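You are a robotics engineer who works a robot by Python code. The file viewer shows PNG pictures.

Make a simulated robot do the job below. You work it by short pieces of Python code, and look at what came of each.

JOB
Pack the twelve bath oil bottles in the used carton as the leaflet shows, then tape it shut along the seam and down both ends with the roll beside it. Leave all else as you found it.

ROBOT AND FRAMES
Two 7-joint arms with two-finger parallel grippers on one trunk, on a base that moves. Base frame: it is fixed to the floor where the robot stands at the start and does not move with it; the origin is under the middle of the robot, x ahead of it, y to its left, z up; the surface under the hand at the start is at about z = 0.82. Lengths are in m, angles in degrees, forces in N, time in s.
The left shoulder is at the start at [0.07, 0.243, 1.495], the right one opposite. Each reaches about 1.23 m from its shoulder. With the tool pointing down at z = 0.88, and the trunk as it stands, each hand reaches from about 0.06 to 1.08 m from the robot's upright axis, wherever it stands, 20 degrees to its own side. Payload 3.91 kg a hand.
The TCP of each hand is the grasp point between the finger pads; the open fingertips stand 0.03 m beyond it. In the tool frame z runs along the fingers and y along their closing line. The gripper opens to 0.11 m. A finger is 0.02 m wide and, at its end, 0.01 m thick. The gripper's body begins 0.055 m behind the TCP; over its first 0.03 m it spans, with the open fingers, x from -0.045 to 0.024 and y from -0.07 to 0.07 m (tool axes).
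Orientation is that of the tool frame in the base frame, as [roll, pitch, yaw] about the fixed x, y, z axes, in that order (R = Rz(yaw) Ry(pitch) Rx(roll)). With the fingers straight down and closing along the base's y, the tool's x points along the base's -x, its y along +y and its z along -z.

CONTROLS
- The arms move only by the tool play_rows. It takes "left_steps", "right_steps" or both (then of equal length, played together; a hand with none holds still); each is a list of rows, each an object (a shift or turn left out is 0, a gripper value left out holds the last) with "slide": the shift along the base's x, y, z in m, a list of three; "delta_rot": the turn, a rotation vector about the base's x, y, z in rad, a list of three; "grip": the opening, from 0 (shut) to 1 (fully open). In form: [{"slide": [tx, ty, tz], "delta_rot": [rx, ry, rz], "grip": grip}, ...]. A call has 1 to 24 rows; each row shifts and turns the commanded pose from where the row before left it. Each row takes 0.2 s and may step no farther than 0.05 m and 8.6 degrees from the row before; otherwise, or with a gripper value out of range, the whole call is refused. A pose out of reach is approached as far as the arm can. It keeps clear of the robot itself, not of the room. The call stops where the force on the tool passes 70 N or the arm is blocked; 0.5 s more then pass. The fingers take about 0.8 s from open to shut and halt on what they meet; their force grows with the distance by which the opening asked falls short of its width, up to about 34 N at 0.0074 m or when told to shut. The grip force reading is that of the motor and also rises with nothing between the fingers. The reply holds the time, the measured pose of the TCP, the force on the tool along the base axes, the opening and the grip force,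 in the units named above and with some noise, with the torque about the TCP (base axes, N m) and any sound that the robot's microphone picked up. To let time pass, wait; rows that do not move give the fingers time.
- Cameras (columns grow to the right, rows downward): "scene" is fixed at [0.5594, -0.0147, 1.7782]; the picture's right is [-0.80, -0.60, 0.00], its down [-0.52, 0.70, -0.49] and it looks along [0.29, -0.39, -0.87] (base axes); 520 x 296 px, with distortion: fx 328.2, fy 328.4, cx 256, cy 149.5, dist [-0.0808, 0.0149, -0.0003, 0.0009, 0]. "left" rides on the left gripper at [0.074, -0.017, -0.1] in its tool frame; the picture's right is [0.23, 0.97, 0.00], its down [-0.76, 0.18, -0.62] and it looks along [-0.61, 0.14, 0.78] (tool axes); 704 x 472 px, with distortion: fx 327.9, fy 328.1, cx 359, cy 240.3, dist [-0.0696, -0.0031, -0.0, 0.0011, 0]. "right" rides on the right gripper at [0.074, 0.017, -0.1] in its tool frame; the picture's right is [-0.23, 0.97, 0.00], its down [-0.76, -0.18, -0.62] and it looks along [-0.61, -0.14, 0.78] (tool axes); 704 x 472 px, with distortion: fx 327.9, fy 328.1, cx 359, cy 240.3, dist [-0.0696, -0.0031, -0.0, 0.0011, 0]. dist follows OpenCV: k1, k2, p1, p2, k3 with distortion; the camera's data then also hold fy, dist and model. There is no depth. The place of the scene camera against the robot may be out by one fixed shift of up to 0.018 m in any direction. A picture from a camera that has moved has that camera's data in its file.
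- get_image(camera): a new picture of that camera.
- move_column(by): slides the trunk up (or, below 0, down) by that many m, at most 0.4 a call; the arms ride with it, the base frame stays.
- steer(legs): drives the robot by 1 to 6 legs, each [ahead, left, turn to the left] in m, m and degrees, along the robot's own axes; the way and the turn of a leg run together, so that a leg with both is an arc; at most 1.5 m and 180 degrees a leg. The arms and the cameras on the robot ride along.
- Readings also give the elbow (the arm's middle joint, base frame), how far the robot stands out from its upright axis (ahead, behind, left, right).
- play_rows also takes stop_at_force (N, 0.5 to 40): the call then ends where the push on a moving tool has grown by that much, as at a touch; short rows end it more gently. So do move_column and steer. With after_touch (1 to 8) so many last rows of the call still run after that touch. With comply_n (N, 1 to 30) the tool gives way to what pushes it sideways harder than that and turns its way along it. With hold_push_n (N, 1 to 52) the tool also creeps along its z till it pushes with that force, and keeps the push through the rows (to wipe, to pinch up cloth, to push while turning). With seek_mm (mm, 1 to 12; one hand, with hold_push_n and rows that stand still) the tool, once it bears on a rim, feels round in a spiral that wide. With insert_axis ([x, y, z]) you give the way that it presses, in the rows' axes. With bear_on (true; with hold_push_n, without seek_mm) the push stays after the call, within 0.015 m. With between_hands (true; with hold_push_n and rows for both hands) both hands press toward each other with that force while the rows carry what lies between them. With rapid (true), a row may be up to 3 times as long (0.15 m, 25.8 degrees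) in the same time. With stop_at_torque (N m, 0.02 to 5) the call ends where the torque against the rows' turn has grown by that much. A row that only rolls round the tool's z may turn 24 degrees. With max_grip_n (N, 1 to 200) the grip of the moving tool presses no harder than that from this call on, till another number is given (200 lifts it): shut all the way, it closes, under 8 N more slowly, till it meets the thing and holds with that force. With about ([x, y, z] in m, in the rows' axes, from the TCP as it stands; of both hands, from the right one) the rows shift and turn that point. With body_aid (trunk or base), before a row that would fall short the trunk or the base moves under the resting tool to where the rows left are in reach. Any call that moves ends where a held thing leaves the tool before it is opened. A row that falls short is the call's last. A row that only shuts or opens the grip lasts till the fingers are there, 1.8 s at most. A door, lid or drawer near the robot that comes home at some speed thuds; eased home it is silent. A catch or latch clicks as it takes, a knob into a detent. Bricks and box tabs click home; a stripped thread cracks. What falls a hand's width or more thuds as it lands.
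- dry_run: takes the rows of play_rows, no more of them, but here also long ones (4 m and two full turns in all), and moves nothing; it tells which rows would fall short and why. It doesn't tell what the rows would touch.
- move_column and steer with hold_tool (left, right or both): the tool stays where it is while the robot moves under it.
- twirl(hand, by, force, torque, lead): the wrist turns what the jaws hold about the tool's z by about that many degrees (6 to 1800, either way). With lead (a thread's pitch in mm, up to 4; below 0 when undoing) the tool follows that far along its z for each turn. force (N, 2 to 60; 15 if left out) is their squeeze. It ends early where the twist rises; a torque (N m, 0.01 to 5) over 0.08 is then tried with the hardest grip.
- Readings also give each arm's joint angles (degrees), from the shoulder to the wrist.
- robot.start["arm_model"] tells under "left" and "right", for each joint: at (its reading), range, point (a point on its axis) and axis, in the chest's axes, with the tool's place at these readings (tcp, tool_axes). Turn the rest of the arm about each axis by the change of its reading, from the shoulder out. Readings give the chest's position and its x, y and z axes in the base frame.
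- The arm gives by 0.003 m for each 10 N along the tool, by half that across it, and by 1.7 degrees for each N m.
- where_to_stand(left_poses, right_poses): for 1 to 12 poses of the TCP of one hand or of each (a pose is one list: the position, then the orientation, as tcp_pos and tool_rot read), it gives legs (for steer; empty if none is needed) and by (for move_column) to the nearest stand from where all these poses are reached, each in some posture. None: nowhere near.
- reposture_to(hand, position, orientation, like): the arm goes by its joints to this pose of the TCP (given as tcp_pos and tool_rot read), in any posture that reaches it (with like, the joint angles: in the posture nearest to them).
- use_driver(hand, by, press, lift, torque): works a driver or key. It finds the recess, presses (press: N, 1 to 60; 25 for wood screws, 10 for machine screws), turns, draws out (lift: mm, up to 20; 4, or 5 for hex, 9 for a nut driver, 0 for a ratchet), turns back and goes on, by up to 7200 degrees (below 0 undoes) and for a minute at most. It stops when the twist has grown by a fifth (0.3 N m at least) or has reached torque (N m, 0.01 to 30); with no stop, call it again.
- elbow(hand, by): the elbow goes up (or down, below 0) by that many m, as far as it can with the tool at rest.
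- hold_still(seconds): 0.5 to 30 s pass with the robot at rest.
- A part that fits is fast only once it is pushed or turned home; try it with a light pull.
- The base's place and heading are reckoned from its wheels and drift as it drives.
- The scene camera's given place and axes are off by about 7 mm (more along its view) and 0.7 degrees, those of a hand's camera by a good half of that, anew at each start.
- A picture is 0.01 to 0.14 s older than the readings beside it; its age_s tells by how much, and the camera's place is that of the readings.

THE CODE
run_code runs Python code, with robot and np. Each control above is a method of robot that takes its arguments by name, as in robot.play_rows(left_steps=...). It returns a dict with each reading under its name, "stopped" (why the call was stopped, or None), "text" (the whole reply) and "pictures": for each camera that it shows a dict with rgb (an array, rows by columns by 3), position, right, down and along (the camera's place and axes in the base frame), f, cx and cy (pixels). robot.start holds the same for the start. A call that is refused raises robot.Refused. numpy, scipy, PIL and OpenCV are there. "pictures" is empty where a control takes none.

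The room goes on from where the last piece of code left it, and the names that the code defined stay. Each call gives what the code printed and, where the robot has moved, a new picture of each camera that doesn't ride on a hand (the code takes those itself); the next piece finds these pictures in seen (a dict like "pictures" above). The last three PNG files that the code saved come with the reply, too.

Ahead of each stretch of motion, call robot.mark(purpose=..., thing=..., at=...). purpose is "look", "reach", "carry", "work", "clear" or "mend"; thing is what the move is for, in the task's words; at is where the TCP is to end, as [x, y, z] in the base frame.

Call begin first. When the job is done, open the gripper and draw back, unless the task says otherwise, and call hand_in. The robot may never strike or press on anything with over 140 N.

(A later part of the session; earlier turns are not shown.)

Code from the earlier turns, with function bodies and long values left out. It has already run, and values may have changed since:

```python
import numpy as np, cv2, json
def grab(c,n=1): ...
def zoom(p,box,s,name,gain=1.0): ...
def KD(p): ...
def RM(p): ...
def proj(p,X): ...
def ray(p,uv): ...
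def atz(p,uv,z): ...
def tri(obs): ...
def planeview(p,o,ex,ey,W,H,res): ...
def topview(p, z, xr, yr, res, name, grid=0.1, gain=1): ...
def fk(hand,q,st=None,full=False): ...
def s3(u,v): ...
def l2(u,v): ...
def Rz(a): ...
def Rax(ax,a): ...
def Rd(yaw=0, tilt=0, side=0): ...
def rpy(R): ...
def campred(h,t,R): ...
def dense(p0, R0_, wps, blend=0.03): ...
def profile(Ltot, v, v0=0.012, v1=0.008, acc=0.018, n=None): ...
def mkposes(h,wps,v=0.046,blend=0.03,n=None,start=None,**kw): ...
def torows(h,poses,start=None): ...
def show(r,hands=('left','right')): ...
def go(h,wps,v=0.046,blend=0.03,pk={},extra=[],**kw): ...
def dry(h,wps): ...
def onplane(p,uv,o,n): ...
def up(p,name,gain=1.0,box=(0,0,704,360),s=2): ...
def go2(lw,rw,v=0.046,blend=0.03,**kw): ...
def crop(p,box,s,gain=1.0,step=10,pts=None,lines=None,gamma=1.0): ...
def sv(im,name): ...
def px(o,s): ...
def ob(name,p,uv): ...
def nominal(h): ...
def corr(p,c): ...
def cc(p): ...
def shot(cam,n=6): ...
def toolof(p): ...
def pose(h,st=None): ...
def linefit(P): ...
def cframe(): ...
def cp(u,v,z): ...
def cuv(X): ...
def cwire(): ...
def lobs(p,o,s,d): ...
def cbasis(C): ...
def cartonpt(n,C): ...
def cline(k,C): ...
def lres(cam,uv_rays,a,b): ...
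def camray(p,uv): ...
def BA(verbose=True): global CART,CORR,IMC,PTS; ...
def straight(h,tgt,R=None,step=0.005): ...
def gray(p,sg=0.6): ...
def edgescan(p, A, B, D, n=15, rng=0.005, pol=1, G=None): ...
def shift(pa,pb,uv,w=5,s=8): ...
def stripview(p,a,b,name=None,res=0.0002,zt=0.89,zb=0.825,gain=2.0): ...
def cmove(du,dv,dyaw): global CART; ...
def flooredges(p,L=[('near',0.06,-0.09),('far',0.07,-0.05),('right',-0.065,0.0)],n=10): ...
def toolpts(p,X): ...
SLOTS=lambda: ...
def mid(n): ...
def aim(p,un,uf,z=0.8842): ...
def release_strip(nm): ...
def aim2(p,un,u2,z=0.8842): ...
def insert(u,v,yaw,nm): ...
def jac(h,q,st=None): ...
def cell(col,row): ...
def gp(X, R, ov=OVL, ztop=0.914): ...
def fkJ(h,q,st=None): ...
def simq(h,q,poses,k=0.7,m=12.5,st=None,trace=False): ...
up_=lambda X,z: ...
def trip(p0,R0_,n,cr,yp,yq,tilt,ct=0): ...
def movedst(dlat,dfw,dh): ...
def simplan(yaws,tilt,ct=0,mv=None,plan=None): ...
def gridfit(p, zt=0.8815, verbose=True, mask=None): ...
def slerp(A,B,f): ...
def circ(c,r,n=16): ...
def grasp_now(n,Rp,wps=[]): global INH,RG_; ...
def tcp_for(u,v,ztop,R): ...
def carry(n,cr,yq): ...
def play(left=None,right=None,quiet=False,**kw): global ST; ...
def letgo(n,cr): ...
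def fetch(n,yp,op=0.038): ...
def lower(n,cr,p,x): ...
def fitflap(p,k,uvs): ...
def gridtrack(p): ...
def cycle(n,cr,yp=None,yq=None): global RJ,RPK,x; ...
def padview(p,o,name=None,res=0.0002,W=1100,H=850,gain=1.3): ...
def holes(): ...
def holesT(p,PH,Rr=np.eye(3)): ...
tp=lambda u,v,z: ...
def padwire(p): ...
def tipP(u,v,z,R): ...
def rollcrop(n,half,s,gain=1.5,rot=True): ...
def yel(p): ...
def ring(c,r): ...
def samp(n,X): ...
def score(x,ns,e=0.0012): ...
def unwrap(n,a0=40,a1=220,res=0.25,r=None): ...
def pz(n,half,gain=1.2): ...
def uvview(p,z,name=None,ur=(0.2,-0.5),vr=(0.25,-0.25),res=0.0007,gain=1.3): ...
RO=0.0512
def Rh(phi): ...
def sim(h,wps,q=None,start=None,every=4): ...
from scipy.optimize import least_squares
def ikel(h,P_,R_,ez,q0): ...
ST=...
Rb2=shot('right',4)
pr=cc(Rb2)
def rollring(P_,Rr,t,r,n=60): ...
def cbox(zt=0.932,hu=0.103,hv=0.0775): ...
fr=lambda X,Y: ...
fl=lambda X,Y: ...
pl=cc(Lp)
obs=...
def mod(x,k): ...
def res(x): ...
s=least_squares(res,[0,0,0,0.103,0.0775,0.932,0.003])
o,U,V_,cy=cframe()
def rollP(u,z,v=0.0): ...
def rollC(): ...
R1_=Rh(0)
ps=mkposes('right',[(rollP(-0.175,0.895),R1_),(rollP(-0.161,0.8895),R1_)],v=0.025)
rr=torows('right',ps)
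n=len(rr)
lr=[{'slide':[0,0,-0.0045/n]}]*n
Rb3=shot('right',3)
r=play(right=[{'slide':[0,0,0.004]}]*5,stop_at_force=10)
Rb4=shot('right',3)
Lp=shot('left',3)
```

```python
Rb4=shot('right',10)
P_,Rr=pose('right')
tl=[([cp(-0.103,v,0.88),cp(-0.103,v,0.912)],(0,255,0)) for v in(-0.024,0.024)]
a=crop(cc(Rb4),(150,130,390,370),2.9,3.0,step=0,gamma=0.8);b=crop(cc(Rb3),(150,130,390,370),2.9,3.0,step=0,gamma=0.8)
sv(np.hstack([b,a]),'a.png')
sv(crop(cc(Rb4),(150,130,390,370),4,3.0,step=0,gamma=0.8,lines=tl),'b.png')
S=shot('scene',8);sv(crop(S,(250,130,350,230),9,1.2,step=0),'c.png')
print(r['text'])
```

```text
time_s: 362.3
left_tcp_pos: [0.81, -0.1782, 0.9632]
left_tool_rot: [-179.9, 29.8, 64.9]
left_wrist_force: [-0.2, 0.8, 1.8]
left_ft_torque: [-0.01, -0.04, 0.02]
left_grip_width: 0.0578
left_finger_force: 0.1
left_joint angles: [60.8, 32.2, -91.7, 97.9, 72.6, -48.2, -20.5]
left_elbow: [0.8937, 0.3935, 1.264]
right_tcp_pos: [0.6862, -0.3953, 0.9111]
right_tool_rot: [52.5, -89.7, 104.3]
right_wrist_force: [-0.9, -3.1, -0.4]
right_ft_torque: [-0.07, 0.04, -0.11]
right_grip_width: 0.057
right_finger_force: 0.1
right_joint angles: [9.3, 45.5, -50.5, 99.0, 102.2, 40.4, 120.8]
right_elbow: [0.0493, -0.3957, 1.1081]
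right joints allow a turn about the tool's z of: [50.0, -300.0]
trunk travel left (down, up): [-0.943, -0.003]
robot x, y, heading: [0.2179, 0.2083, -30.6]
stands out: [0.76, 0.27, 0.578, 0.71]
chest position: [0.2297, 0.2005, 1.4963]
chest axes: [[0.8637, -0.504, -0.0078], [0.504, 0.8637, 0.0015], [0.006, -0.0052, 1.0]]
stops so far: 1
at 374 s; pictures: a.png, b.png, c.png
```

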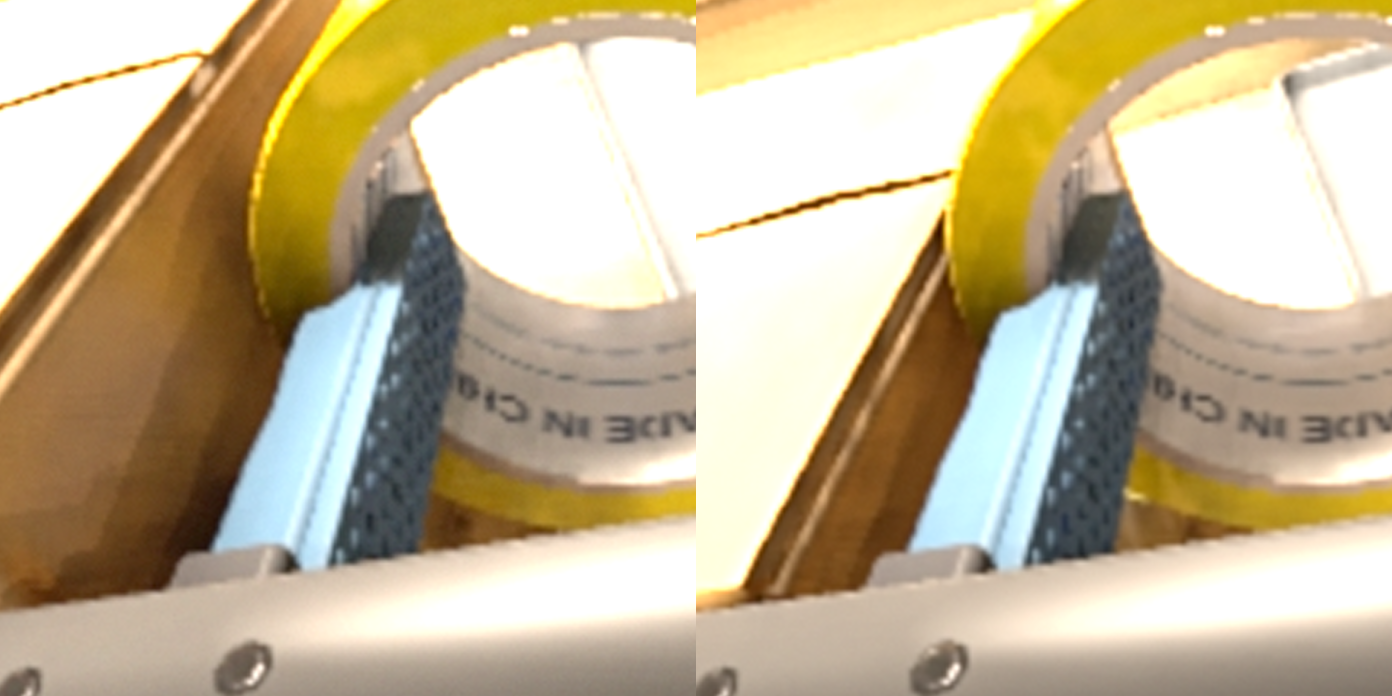

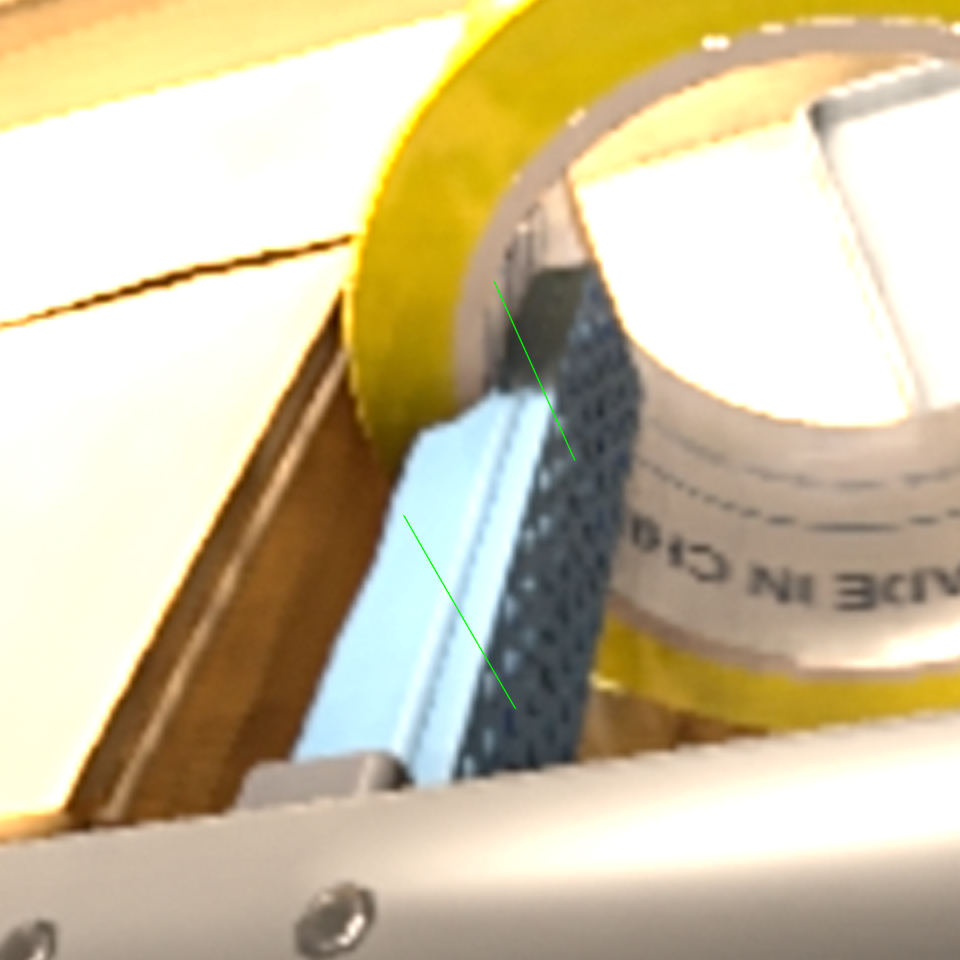

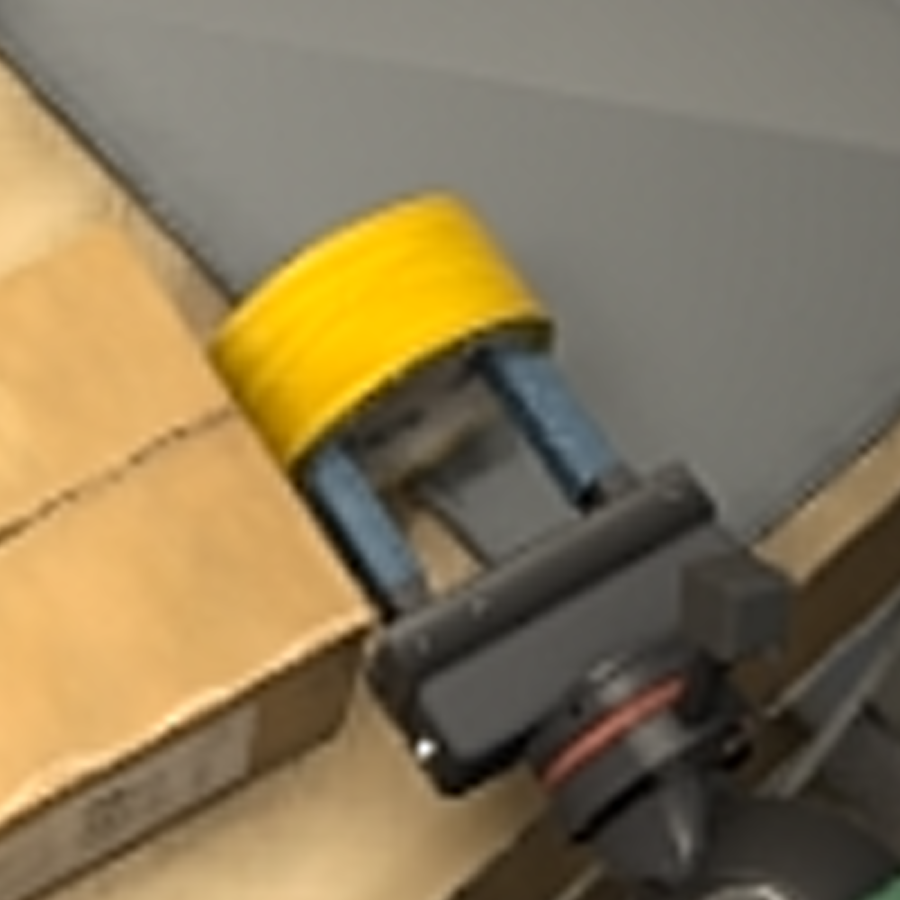

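```python
bx=(280,270,370,335)
ims=[crop(cc(p),bx,7.5,2.2,step=0,gamma=0.8) for p in(Rb2,Rb3,Rb4)]
sv(np.vstack([np.hstack(ims[:2]),np.hstack([ims[2],crop(cc(Rb4),bx,7.5,1.2,step=10,gamma=0.8)])]),'a.png')
pr=cc(Rb4)
for uv in [(298,301),(304,301),(310,312),(318,308),(297,318)]:
    print(uv,cuv(onplane(pr,[uv],cp(0,-0.024,0),V_)).round(4),cuv(onplane(pr,[uv],cp(-0.103,0,0),U)).round(4))
```

```text
(298, 301) [[-0.1137 -0.024   0.8821]] [[-0.103  -0.0036  0.8608]]
(304, 301) [[-0.1165 -0.024   0.8814]] [[-0.103   0.0032  0.853 ]]
(310, 312) [[-0.1167 -0.024   0.8731]] [[-0.103   0.0038  0.8418]]
(318, 308) [[-0.1214 -0.024   0.8751]] [[-0.103   0.0172  0.8295]]
(297, 318) [[-0.1088 -0.024   0.8702]] [[-0.103  -0.0137  0.8583]]
at 374 s; pictures: a.png
```

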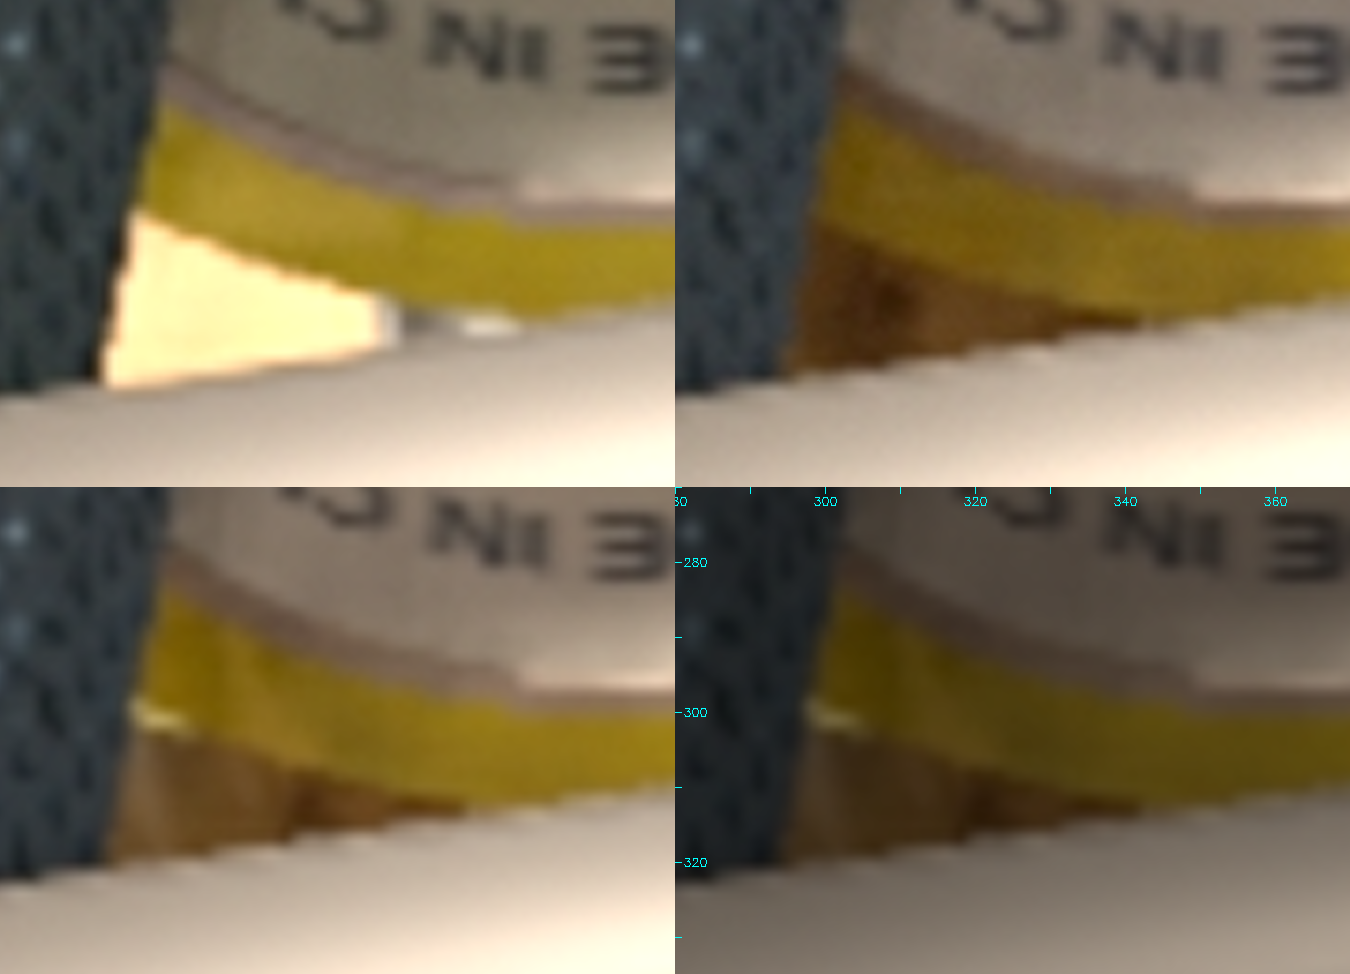

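```python
ZT=0.9345;UE=0.1025
def arc(uc,zc,a0,a1,n,r=RO-0.0003):
    return [(uc+r*np.cos(a),zc+r*np.sin(a)) for a in np.radians(np.linspace(a0,a1,n))]
pts=[(-0.1538,0.924)]+arc(-UE,ZT,180,90,10)+[(-0.094,ZT+RO)]
robot.mark(purpose='work',thing='tape over the right top edge',at=[float(x) for x in rollP(*pts[-1])])
r=play(right=torows('right',[(rollP(u,z),R1_,None) for u,z in pts]),stop_at_force=12);print(rollC())
Rb5=shot('right',6);sv(crop(cc(Rb5),(100,60,620,440),2.7,1.4,step=0),'a.png')
Lp=shot('left',4);up(Lp,'b.png',1.2)
```

```text
t 379.3 stopped: None
  right [0.7098, -0.3407, 0.9855] [147.8, -89.8, 9.5] F [-0.5, -0.7, -2.0] T [0.01, 0.02, 0.0] w 0.057 0.1 q [10.9, 45.4, -50.9, 108.8, 114.8, 42.7, 105.4] elb [0.059, -0.3986, 1.1094] lat -0.375
   ["right joints allow a turn about the tool's z of: [140.0, -300.0]", 'stops so far: 1']
[-0.0944  0.0008  0.9857]
at 384 s; pictures: scene, a.png, b.png
```

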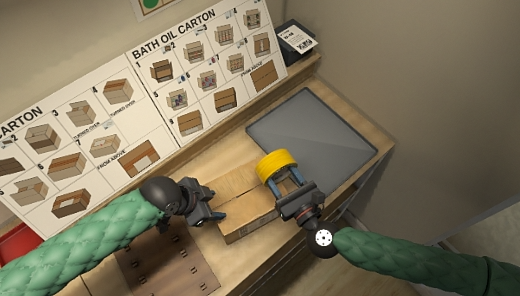

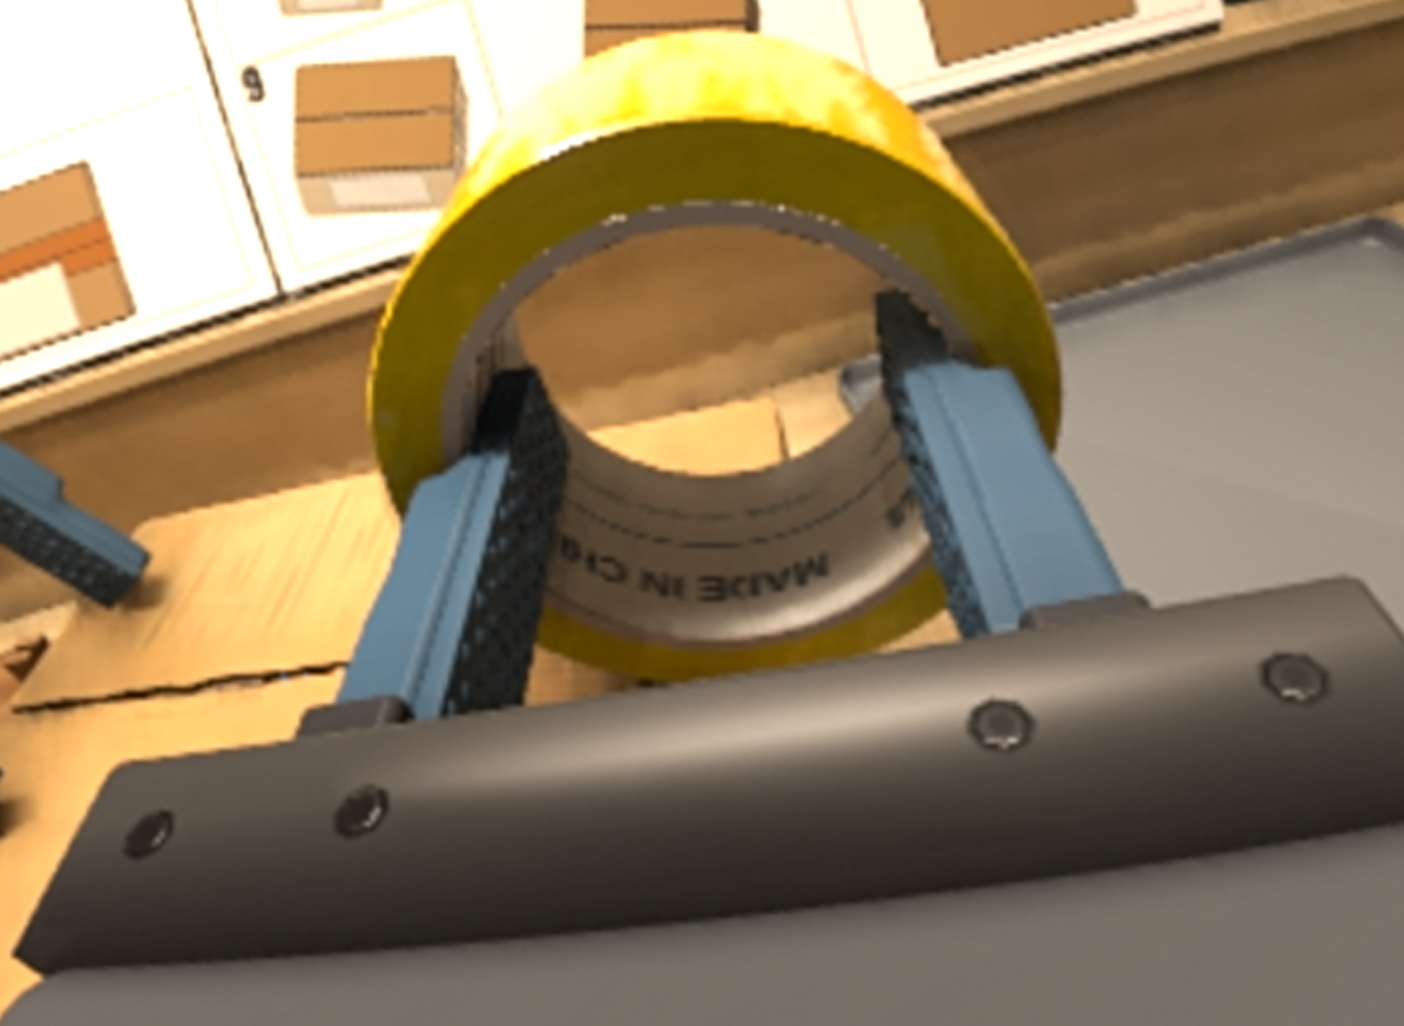

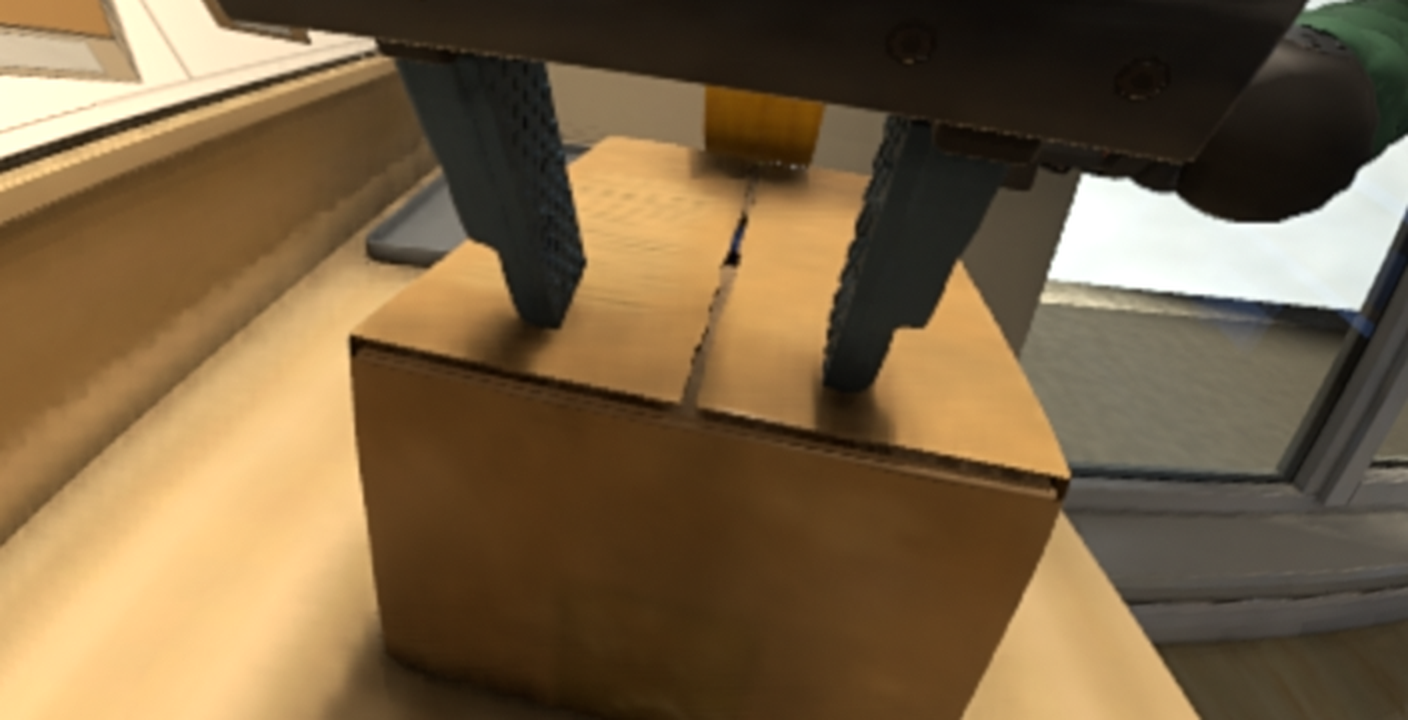

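```python
S=shot('scene',8);sv(crop(S,(235,130,325,220),10,1.2,step=0),'a.png')
sv(crop(cc(Lp),(270,260,370,330),13,1.8,step=0)[::-1,::-1].copy(),'b.png')
bx=(225,130,285,270)
ims=[crop(cc(p),bx,5.5,1.8,step=0,gamma=0.9) for p in(Rb2,Rb3,Rb4,Rb5)]
sv(np.hstack(ims),'c.png')
```

```text
at 388 s; pictures: a.png, b.png, c.png
```

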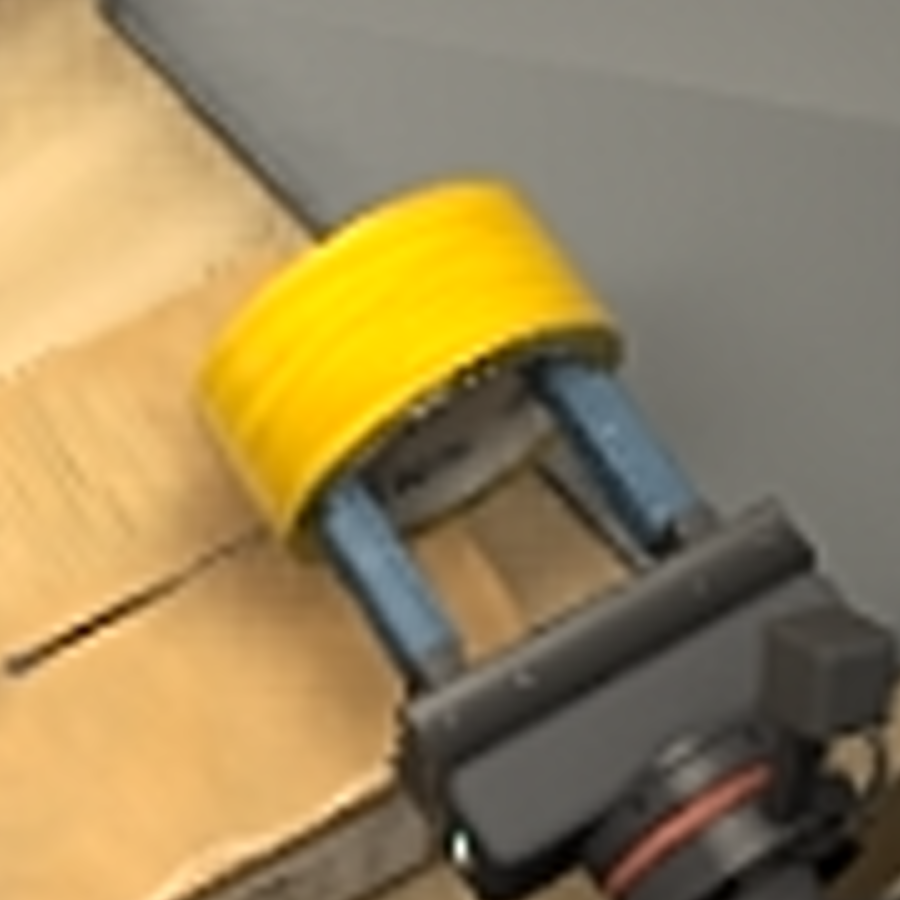

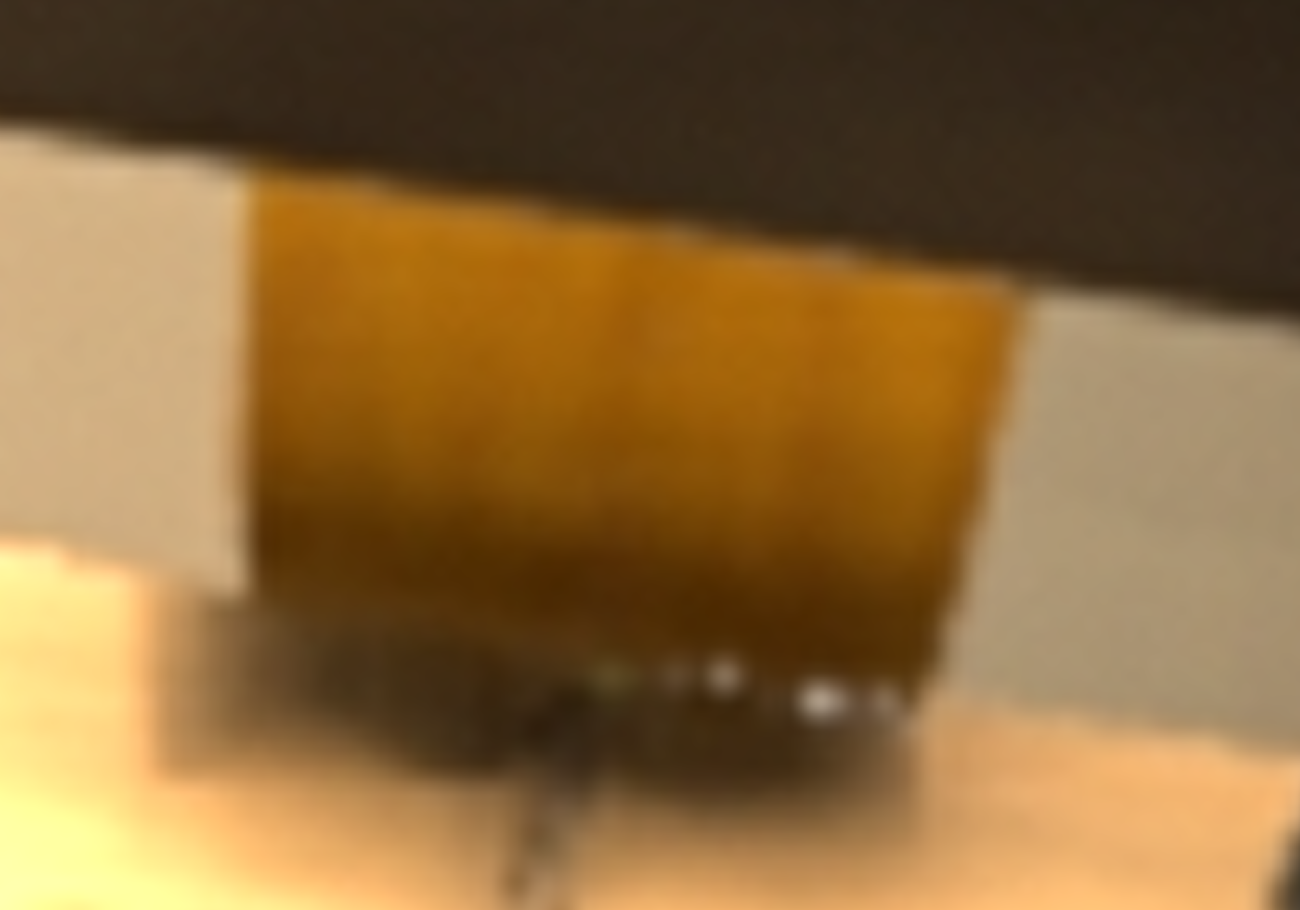

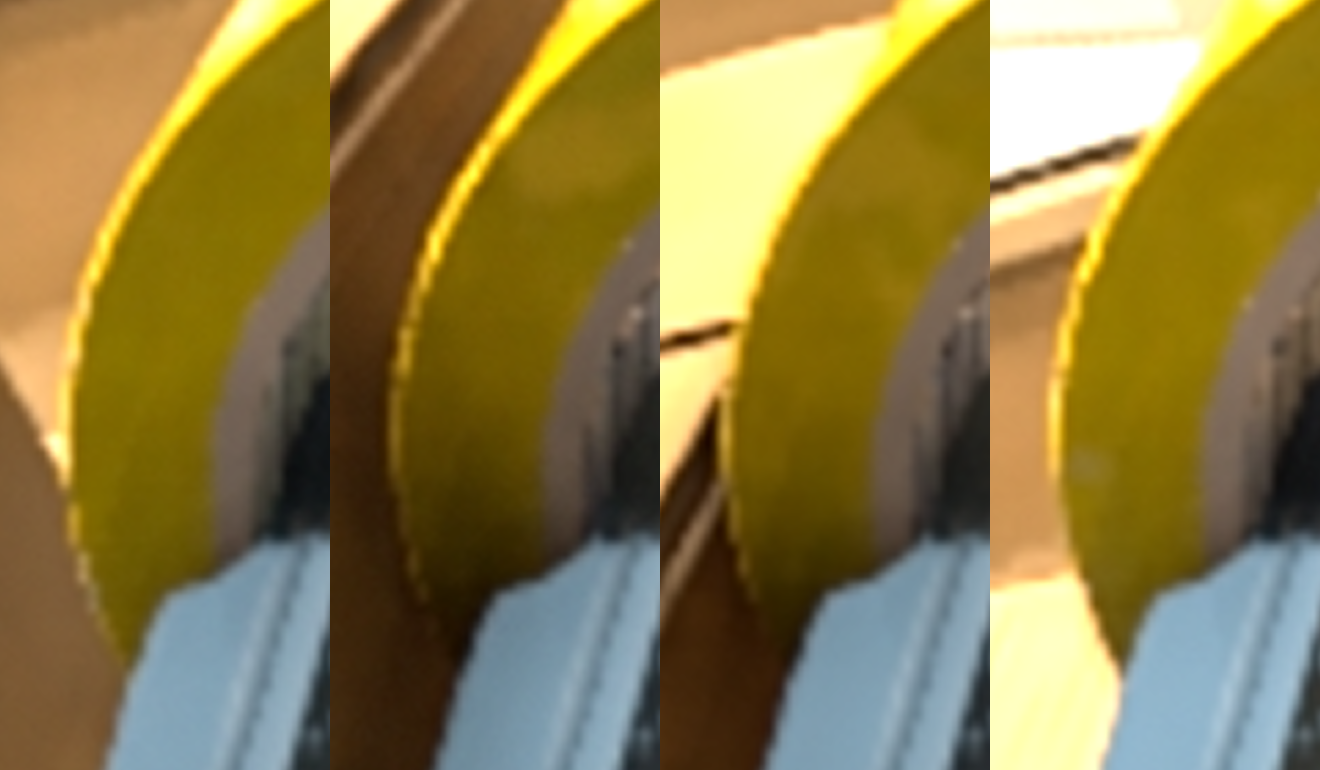

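```python
robot.mark(purpose='work',thing='tape along the seam',at=[float(x) for x in rollP(-0.01,0.984)])
pts=[(-0.092,0.9835),(-0.085,0.9825),(-0.073,0.9825),(-0.058,0.9825),(-0.043,0.9825),(-0.03,0.9825),(-0.02,0.9825)]
r=play(right=torows('right',[(rollP(u,z),R1_,None) for u,z in pts]),stop_at_force=16);print(rollC())
Rb6=shot('right',6);sv(crop(cc(Rb6),(150,60,670,440),2.7,1.2,step=0),'a.png')
S=shot('scene',8);sv(crop(S,(205,130,315,230),9,1.1,step=0),'b.png')
Lp=shot('left',4);sv(crop(cc(Lp),(220,220,420,340),6.5,1.5,step=0)[::-1,::-1].copy(),'c.png')
```

```text
t 391.8 stopped: None
  right [0.7371, -0.2722, 0.9842] [66.4, -89.9, 90.8] F [-0.8, -3.6, 2.2] T [-0.06, -0.02, -0.09] w 0.057 0.1 q [11.6, 39.1, -53.3, 109.1, 115.7, 46.0, 98.6] elb [0.0933, -0.3672, 1.0713] lat -0.337
   ["right joints allow a turn about the tool's z of: [150.0, -310.0]", 'stops so far: 1']
[-0.0202 -0.0004  0.9846]
at 399 s; pictures: scene, a.png, b.png, c.png
```

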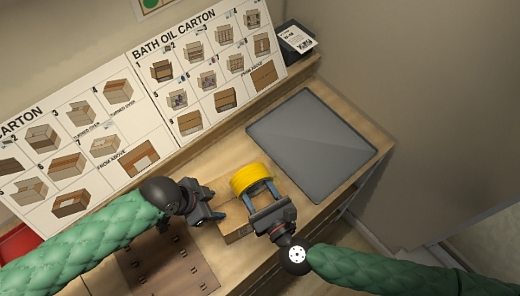

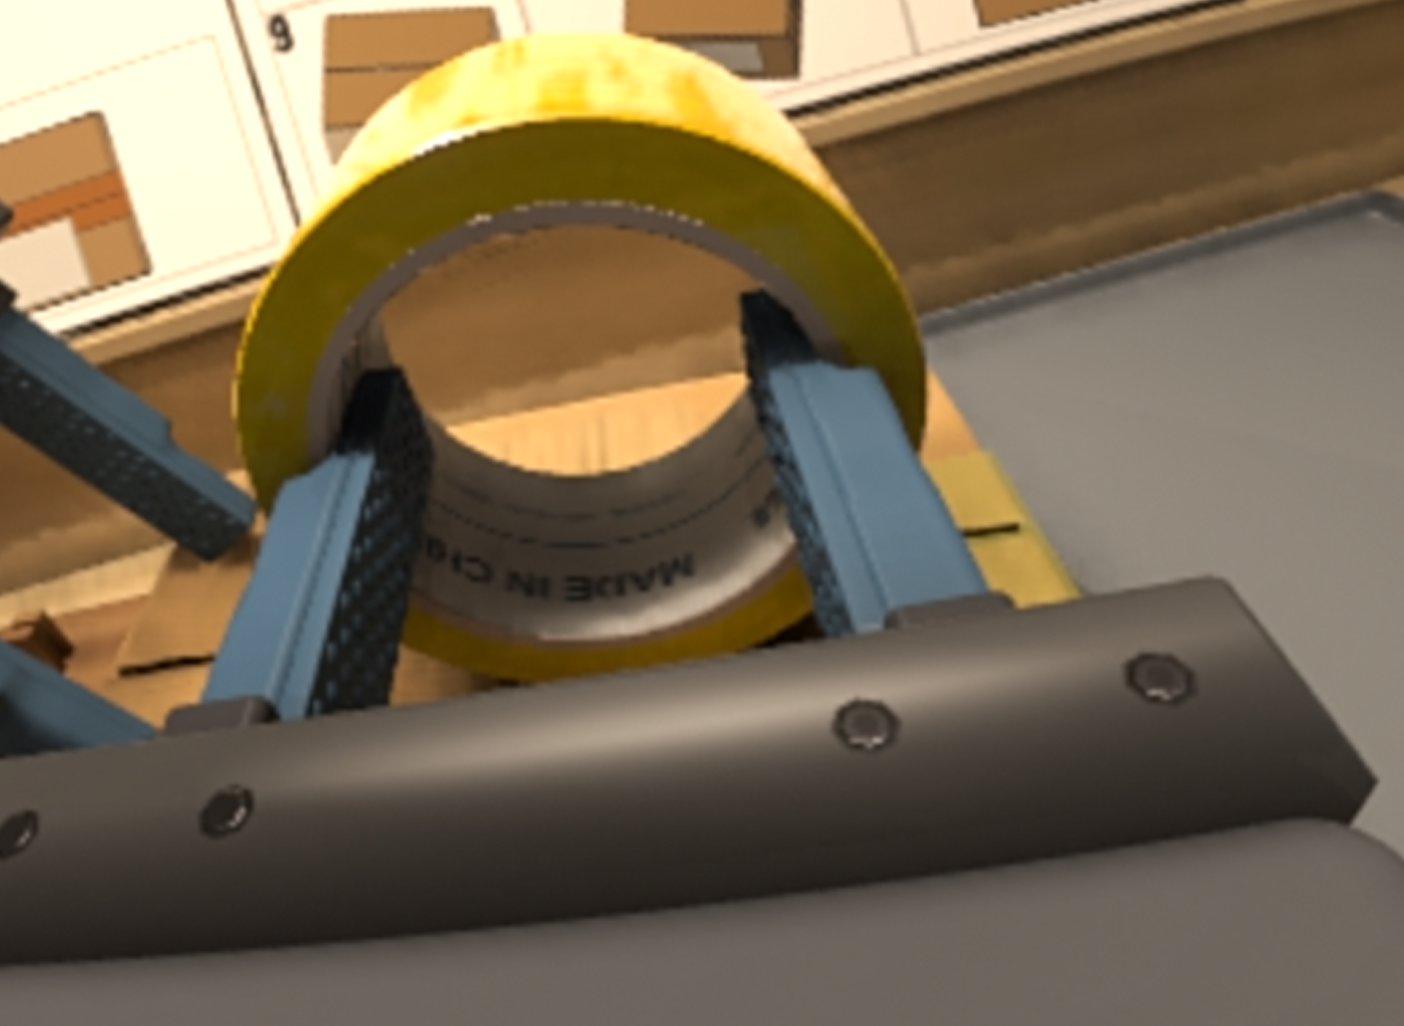

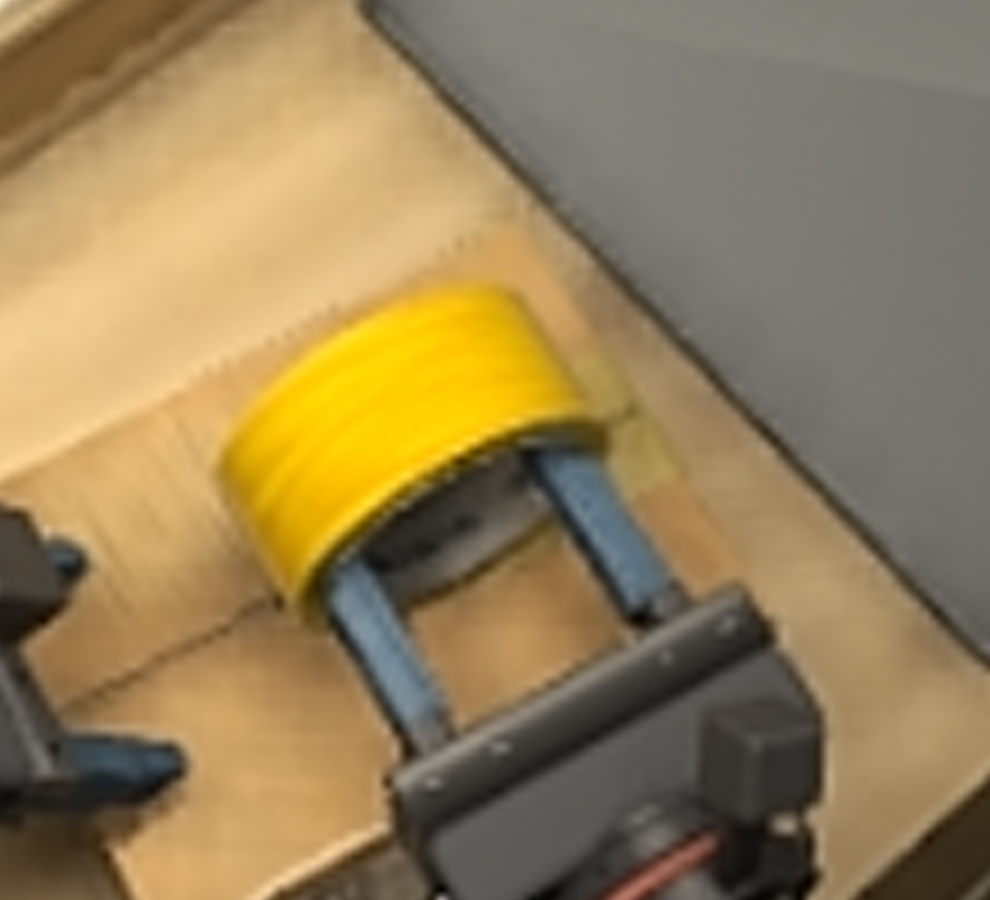

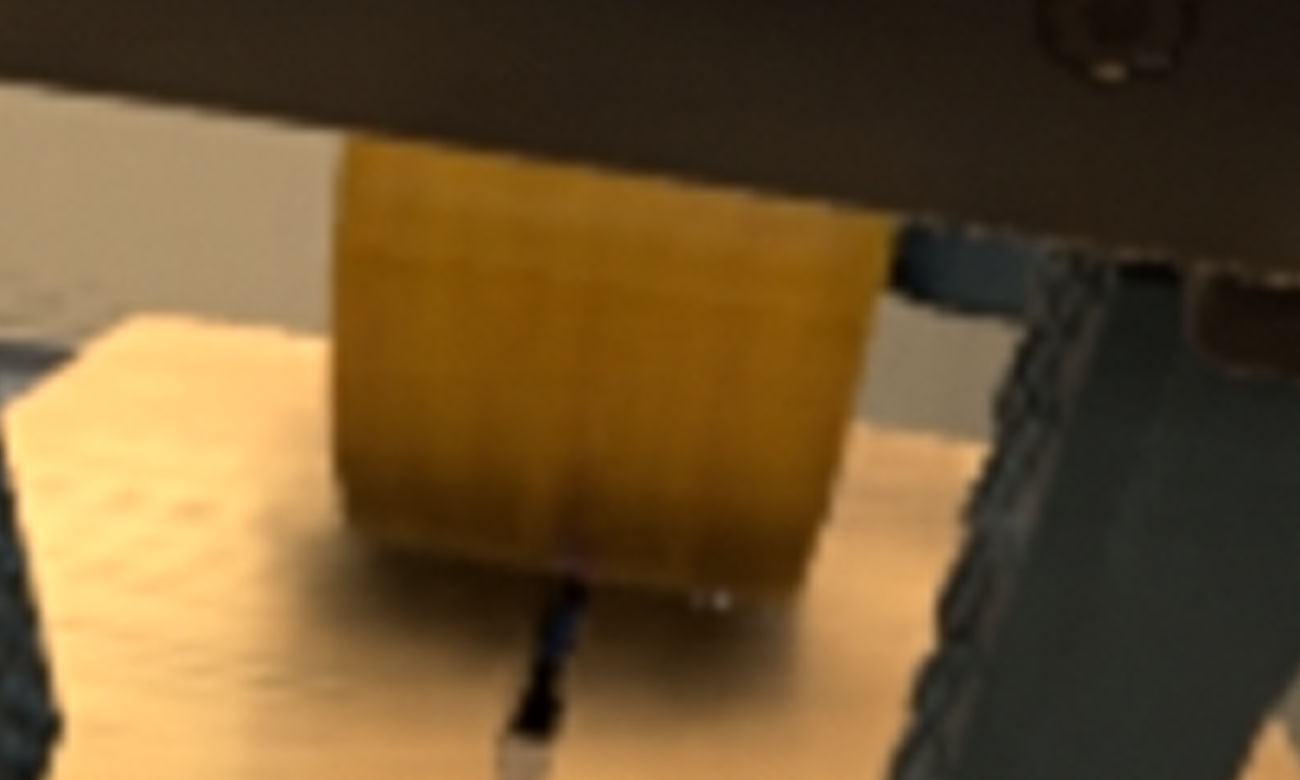

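```python
pS=cc(S)
print(cuv(atz(pS,np.array([(500,665),(525,715),(550,760),(580,810),(610,860)])/3,0.84)).round(3))
print(cuv(atz(pS,np.array([(520,620),(660,858)])/3,0.826)).round(3))
YL=cy-180
RW=Rd(YL,18)
c=rollC();print(c)
ZC=c[2]-RO     # top as felt
pts=[(-0.016,c[2]),(-0.010,c[2]-0.0004),(0.0,c[2]-0.0007)]+[(u,c[2]-0.0007) for u in np.linspace(0.014,0.096,7)]
# commanded pose is ~1.5 mm below the measured one: give that back round the corner
A=arc(0.1025,ZC-0.0007,90,0,9,r=RO)[1:]
A=[(u-0.0008*f,z+0.0015*f) for (u,z),f in zip(A,np.linspace(1/8,1,8))]
pts+=A+[(A[-1][0],z) for z in (0.922,0.909,0.898,0.891,0.888)]
rp=[(rollP(u,z,c[1]),R1_,None) for u,z in pts];n=len(rp)
lw=[(tipP(0.10,0.01,1.0,slerp(pose('left')[1],RW,0.3)),slerp(pose('left')[1],RW,0.3),0.04),(tipP(0.09,0.02,1.075,RW),RW,0.014),(tipP(-0.06,0.015,1.075,RW),RW),(tipP(-0.092,0.0,0.95,RW),RW)]
lp=mkposes('left',lw,v=0.04,n=n)
for a,b in zip(lp,rp):
    t=cuv(a[0]+0.03*a[1][:,2]);rc=cuv(b[0]+0.027*V_)
    print(t.round(3),rc.round(3),'gap %.3f'%(np.hypot(t[0]-rc[0],t[2]-rc[2])-RO))
for h,ps in(('left',lp),('right',rp)):
    print(robot.dry_run(**{h+'_steps':torows(h,ps)})['text'])
    q,e=simq(h,ST[h+'_joint angles'],ps,1,12.5);print(q.round(),e.round(2))
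```

```text
[[ 0.225  0.065  0.84 ]
 [ 0.223  0.009  0.84 ]
 [ 0.22  -0.041  0.84 ]
 [ 0.214 -0.094  0.84 ]
 [ 0.209 -0.146  0.84 ]]
[[ 0.191  0.103  0.826]
 [ 0.171 -0.164  0.826]]
[-0.0198 -0.0002  0.9846]
[0.082 0.004 0.943] [-0.016 -0.     0.985] gap 0.055
[0.087 0.005 0.958] [-0.01  -0.     0.984] gap 0.049
[0.093 0.008 0.977] [-0.    -0.     0.984] gap 0.042
[0.096 0.01  0.997] [ 0.014 -0.     0.984] gap 0.032
[0.097 0.012 1.016] [ 0.028 -0.     0.984] gap 0.026
[0.095 0.015 1.036] [ 0.041 -0.     0.984] gap 0.024
[0.092 0.017 1.055] [ 0.055 -0.     0.984] gap 0.029
[0.083 0.019 1.068] [ 0.069 -0.     0.984] gap 0.034
[0.068 0.019 1.074] [ 0.082 -0.     0.984] gap 0.040
[0.048 0.019 1.075] [ 0.096 -0.     0.984] gap 0.052
[0.028 0.018 1.075] [ 0.112 -0.     0.983] gap 0.074
[0.007 0.017 1.075] [ 0.122 -0.     0.98 ] gap 0.098
[-0.014  0.017  1.075] [ 0.131 -0.     0.976] gap 0.124
[-0.034  0.016  1.075] [ 0.138 -0.     0.97 ] gap 0.151
[-0.051  0.015  1.07 ] [ 0.145 -0.     0.962] gap 0.172
[-0.063  0.013  1.058] [ 0.149 -0.     0.953] gap 0.185
[-0.069  0.011  1.04 ] [ 0.152 -0.     0.944] gap 0.190
[-0.074  0.008  1.02 ] [ 0.153 -0.     0.934] gap 0.191
[-0.079  0.006  1.001] [ 0.153 -0.     0.922] gap 0.194
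[-0.084  0.004  0.981] [ 0.153 -0.     0.909] gap 0.196
[-0.088  0.002  0.964] [ 0.153 -0.     0.898] gap 0.199
[-0.091  0.     0.954] [ 0.153 -0.     0.891] gap 0.201
[-0.092 -0.     0.95 ] [ 0.153 -0.     0.888] gap 0.201
every row is in reach
[ 66.  11. -95.  84.  70. -61.  -7.] [0.86 0.19 1.28]
every row is in reach
[ 12.  22. -61.  95. 105.  51. 101.] [ 0.18 -0.25  1.  ]
at 403 s; pictures: scene
```

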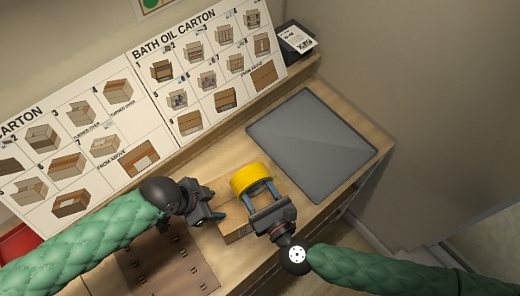

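```python
robot.mark(purpose='work',thing='tape along the seam and down the left end',at=[float(x) for x in rp[-1][0]])
r=play(left=torows('left',lp),right=torows('right',rp));print(rollC())
Rb7=shot('right',5);sv(crop(cc(Rb7),(150,60,704,440),2.5,1.2,step=0),'a.png')
S=shot('scene',6);sv(crop(S,(170,130,315,260),7,1.1,step=0),'b.png')
Lp=shot('left',4);up(Lp,'c.png',1.2)
```

```text
t 409.1 stopped: None
  left [0.7405, -0.3383, 0.9804] [179.8, 18.1, 66.8] F [0.2, 0.0, 0.3] T [-0.02, -0.01, -0.01] w 0.0143 0.0 q [66.2, 11.4, -94.9, 84.7, 68.8, -60.7, -7.0] elb [0.8626, 0.1979, 1.2771] lat 0.385
  right [0.8048, -0.1101, 0.885] [46.7, -89.8, 110.6] F [2.2, 6.2, 3.1] T [-0.1, 0.01, 0.05] w 0.057 0.1 q [12.3, 21.6, -60.8, 94.0, 103.7, 50.7, 101.2] elb [0.1809, -0.2483, 0.9993] lat -0.202
   ["left joints allow a turn about the tool's z of: [160.0, -210.0]", "right joints allow a turn about the tool's z of: [70.0, -310.0]", 'stops so far: 1']
[ 0.1553 -0.0011  0.8858]
at 416 s; pictures: scene, a.png, b.png, c.png
```

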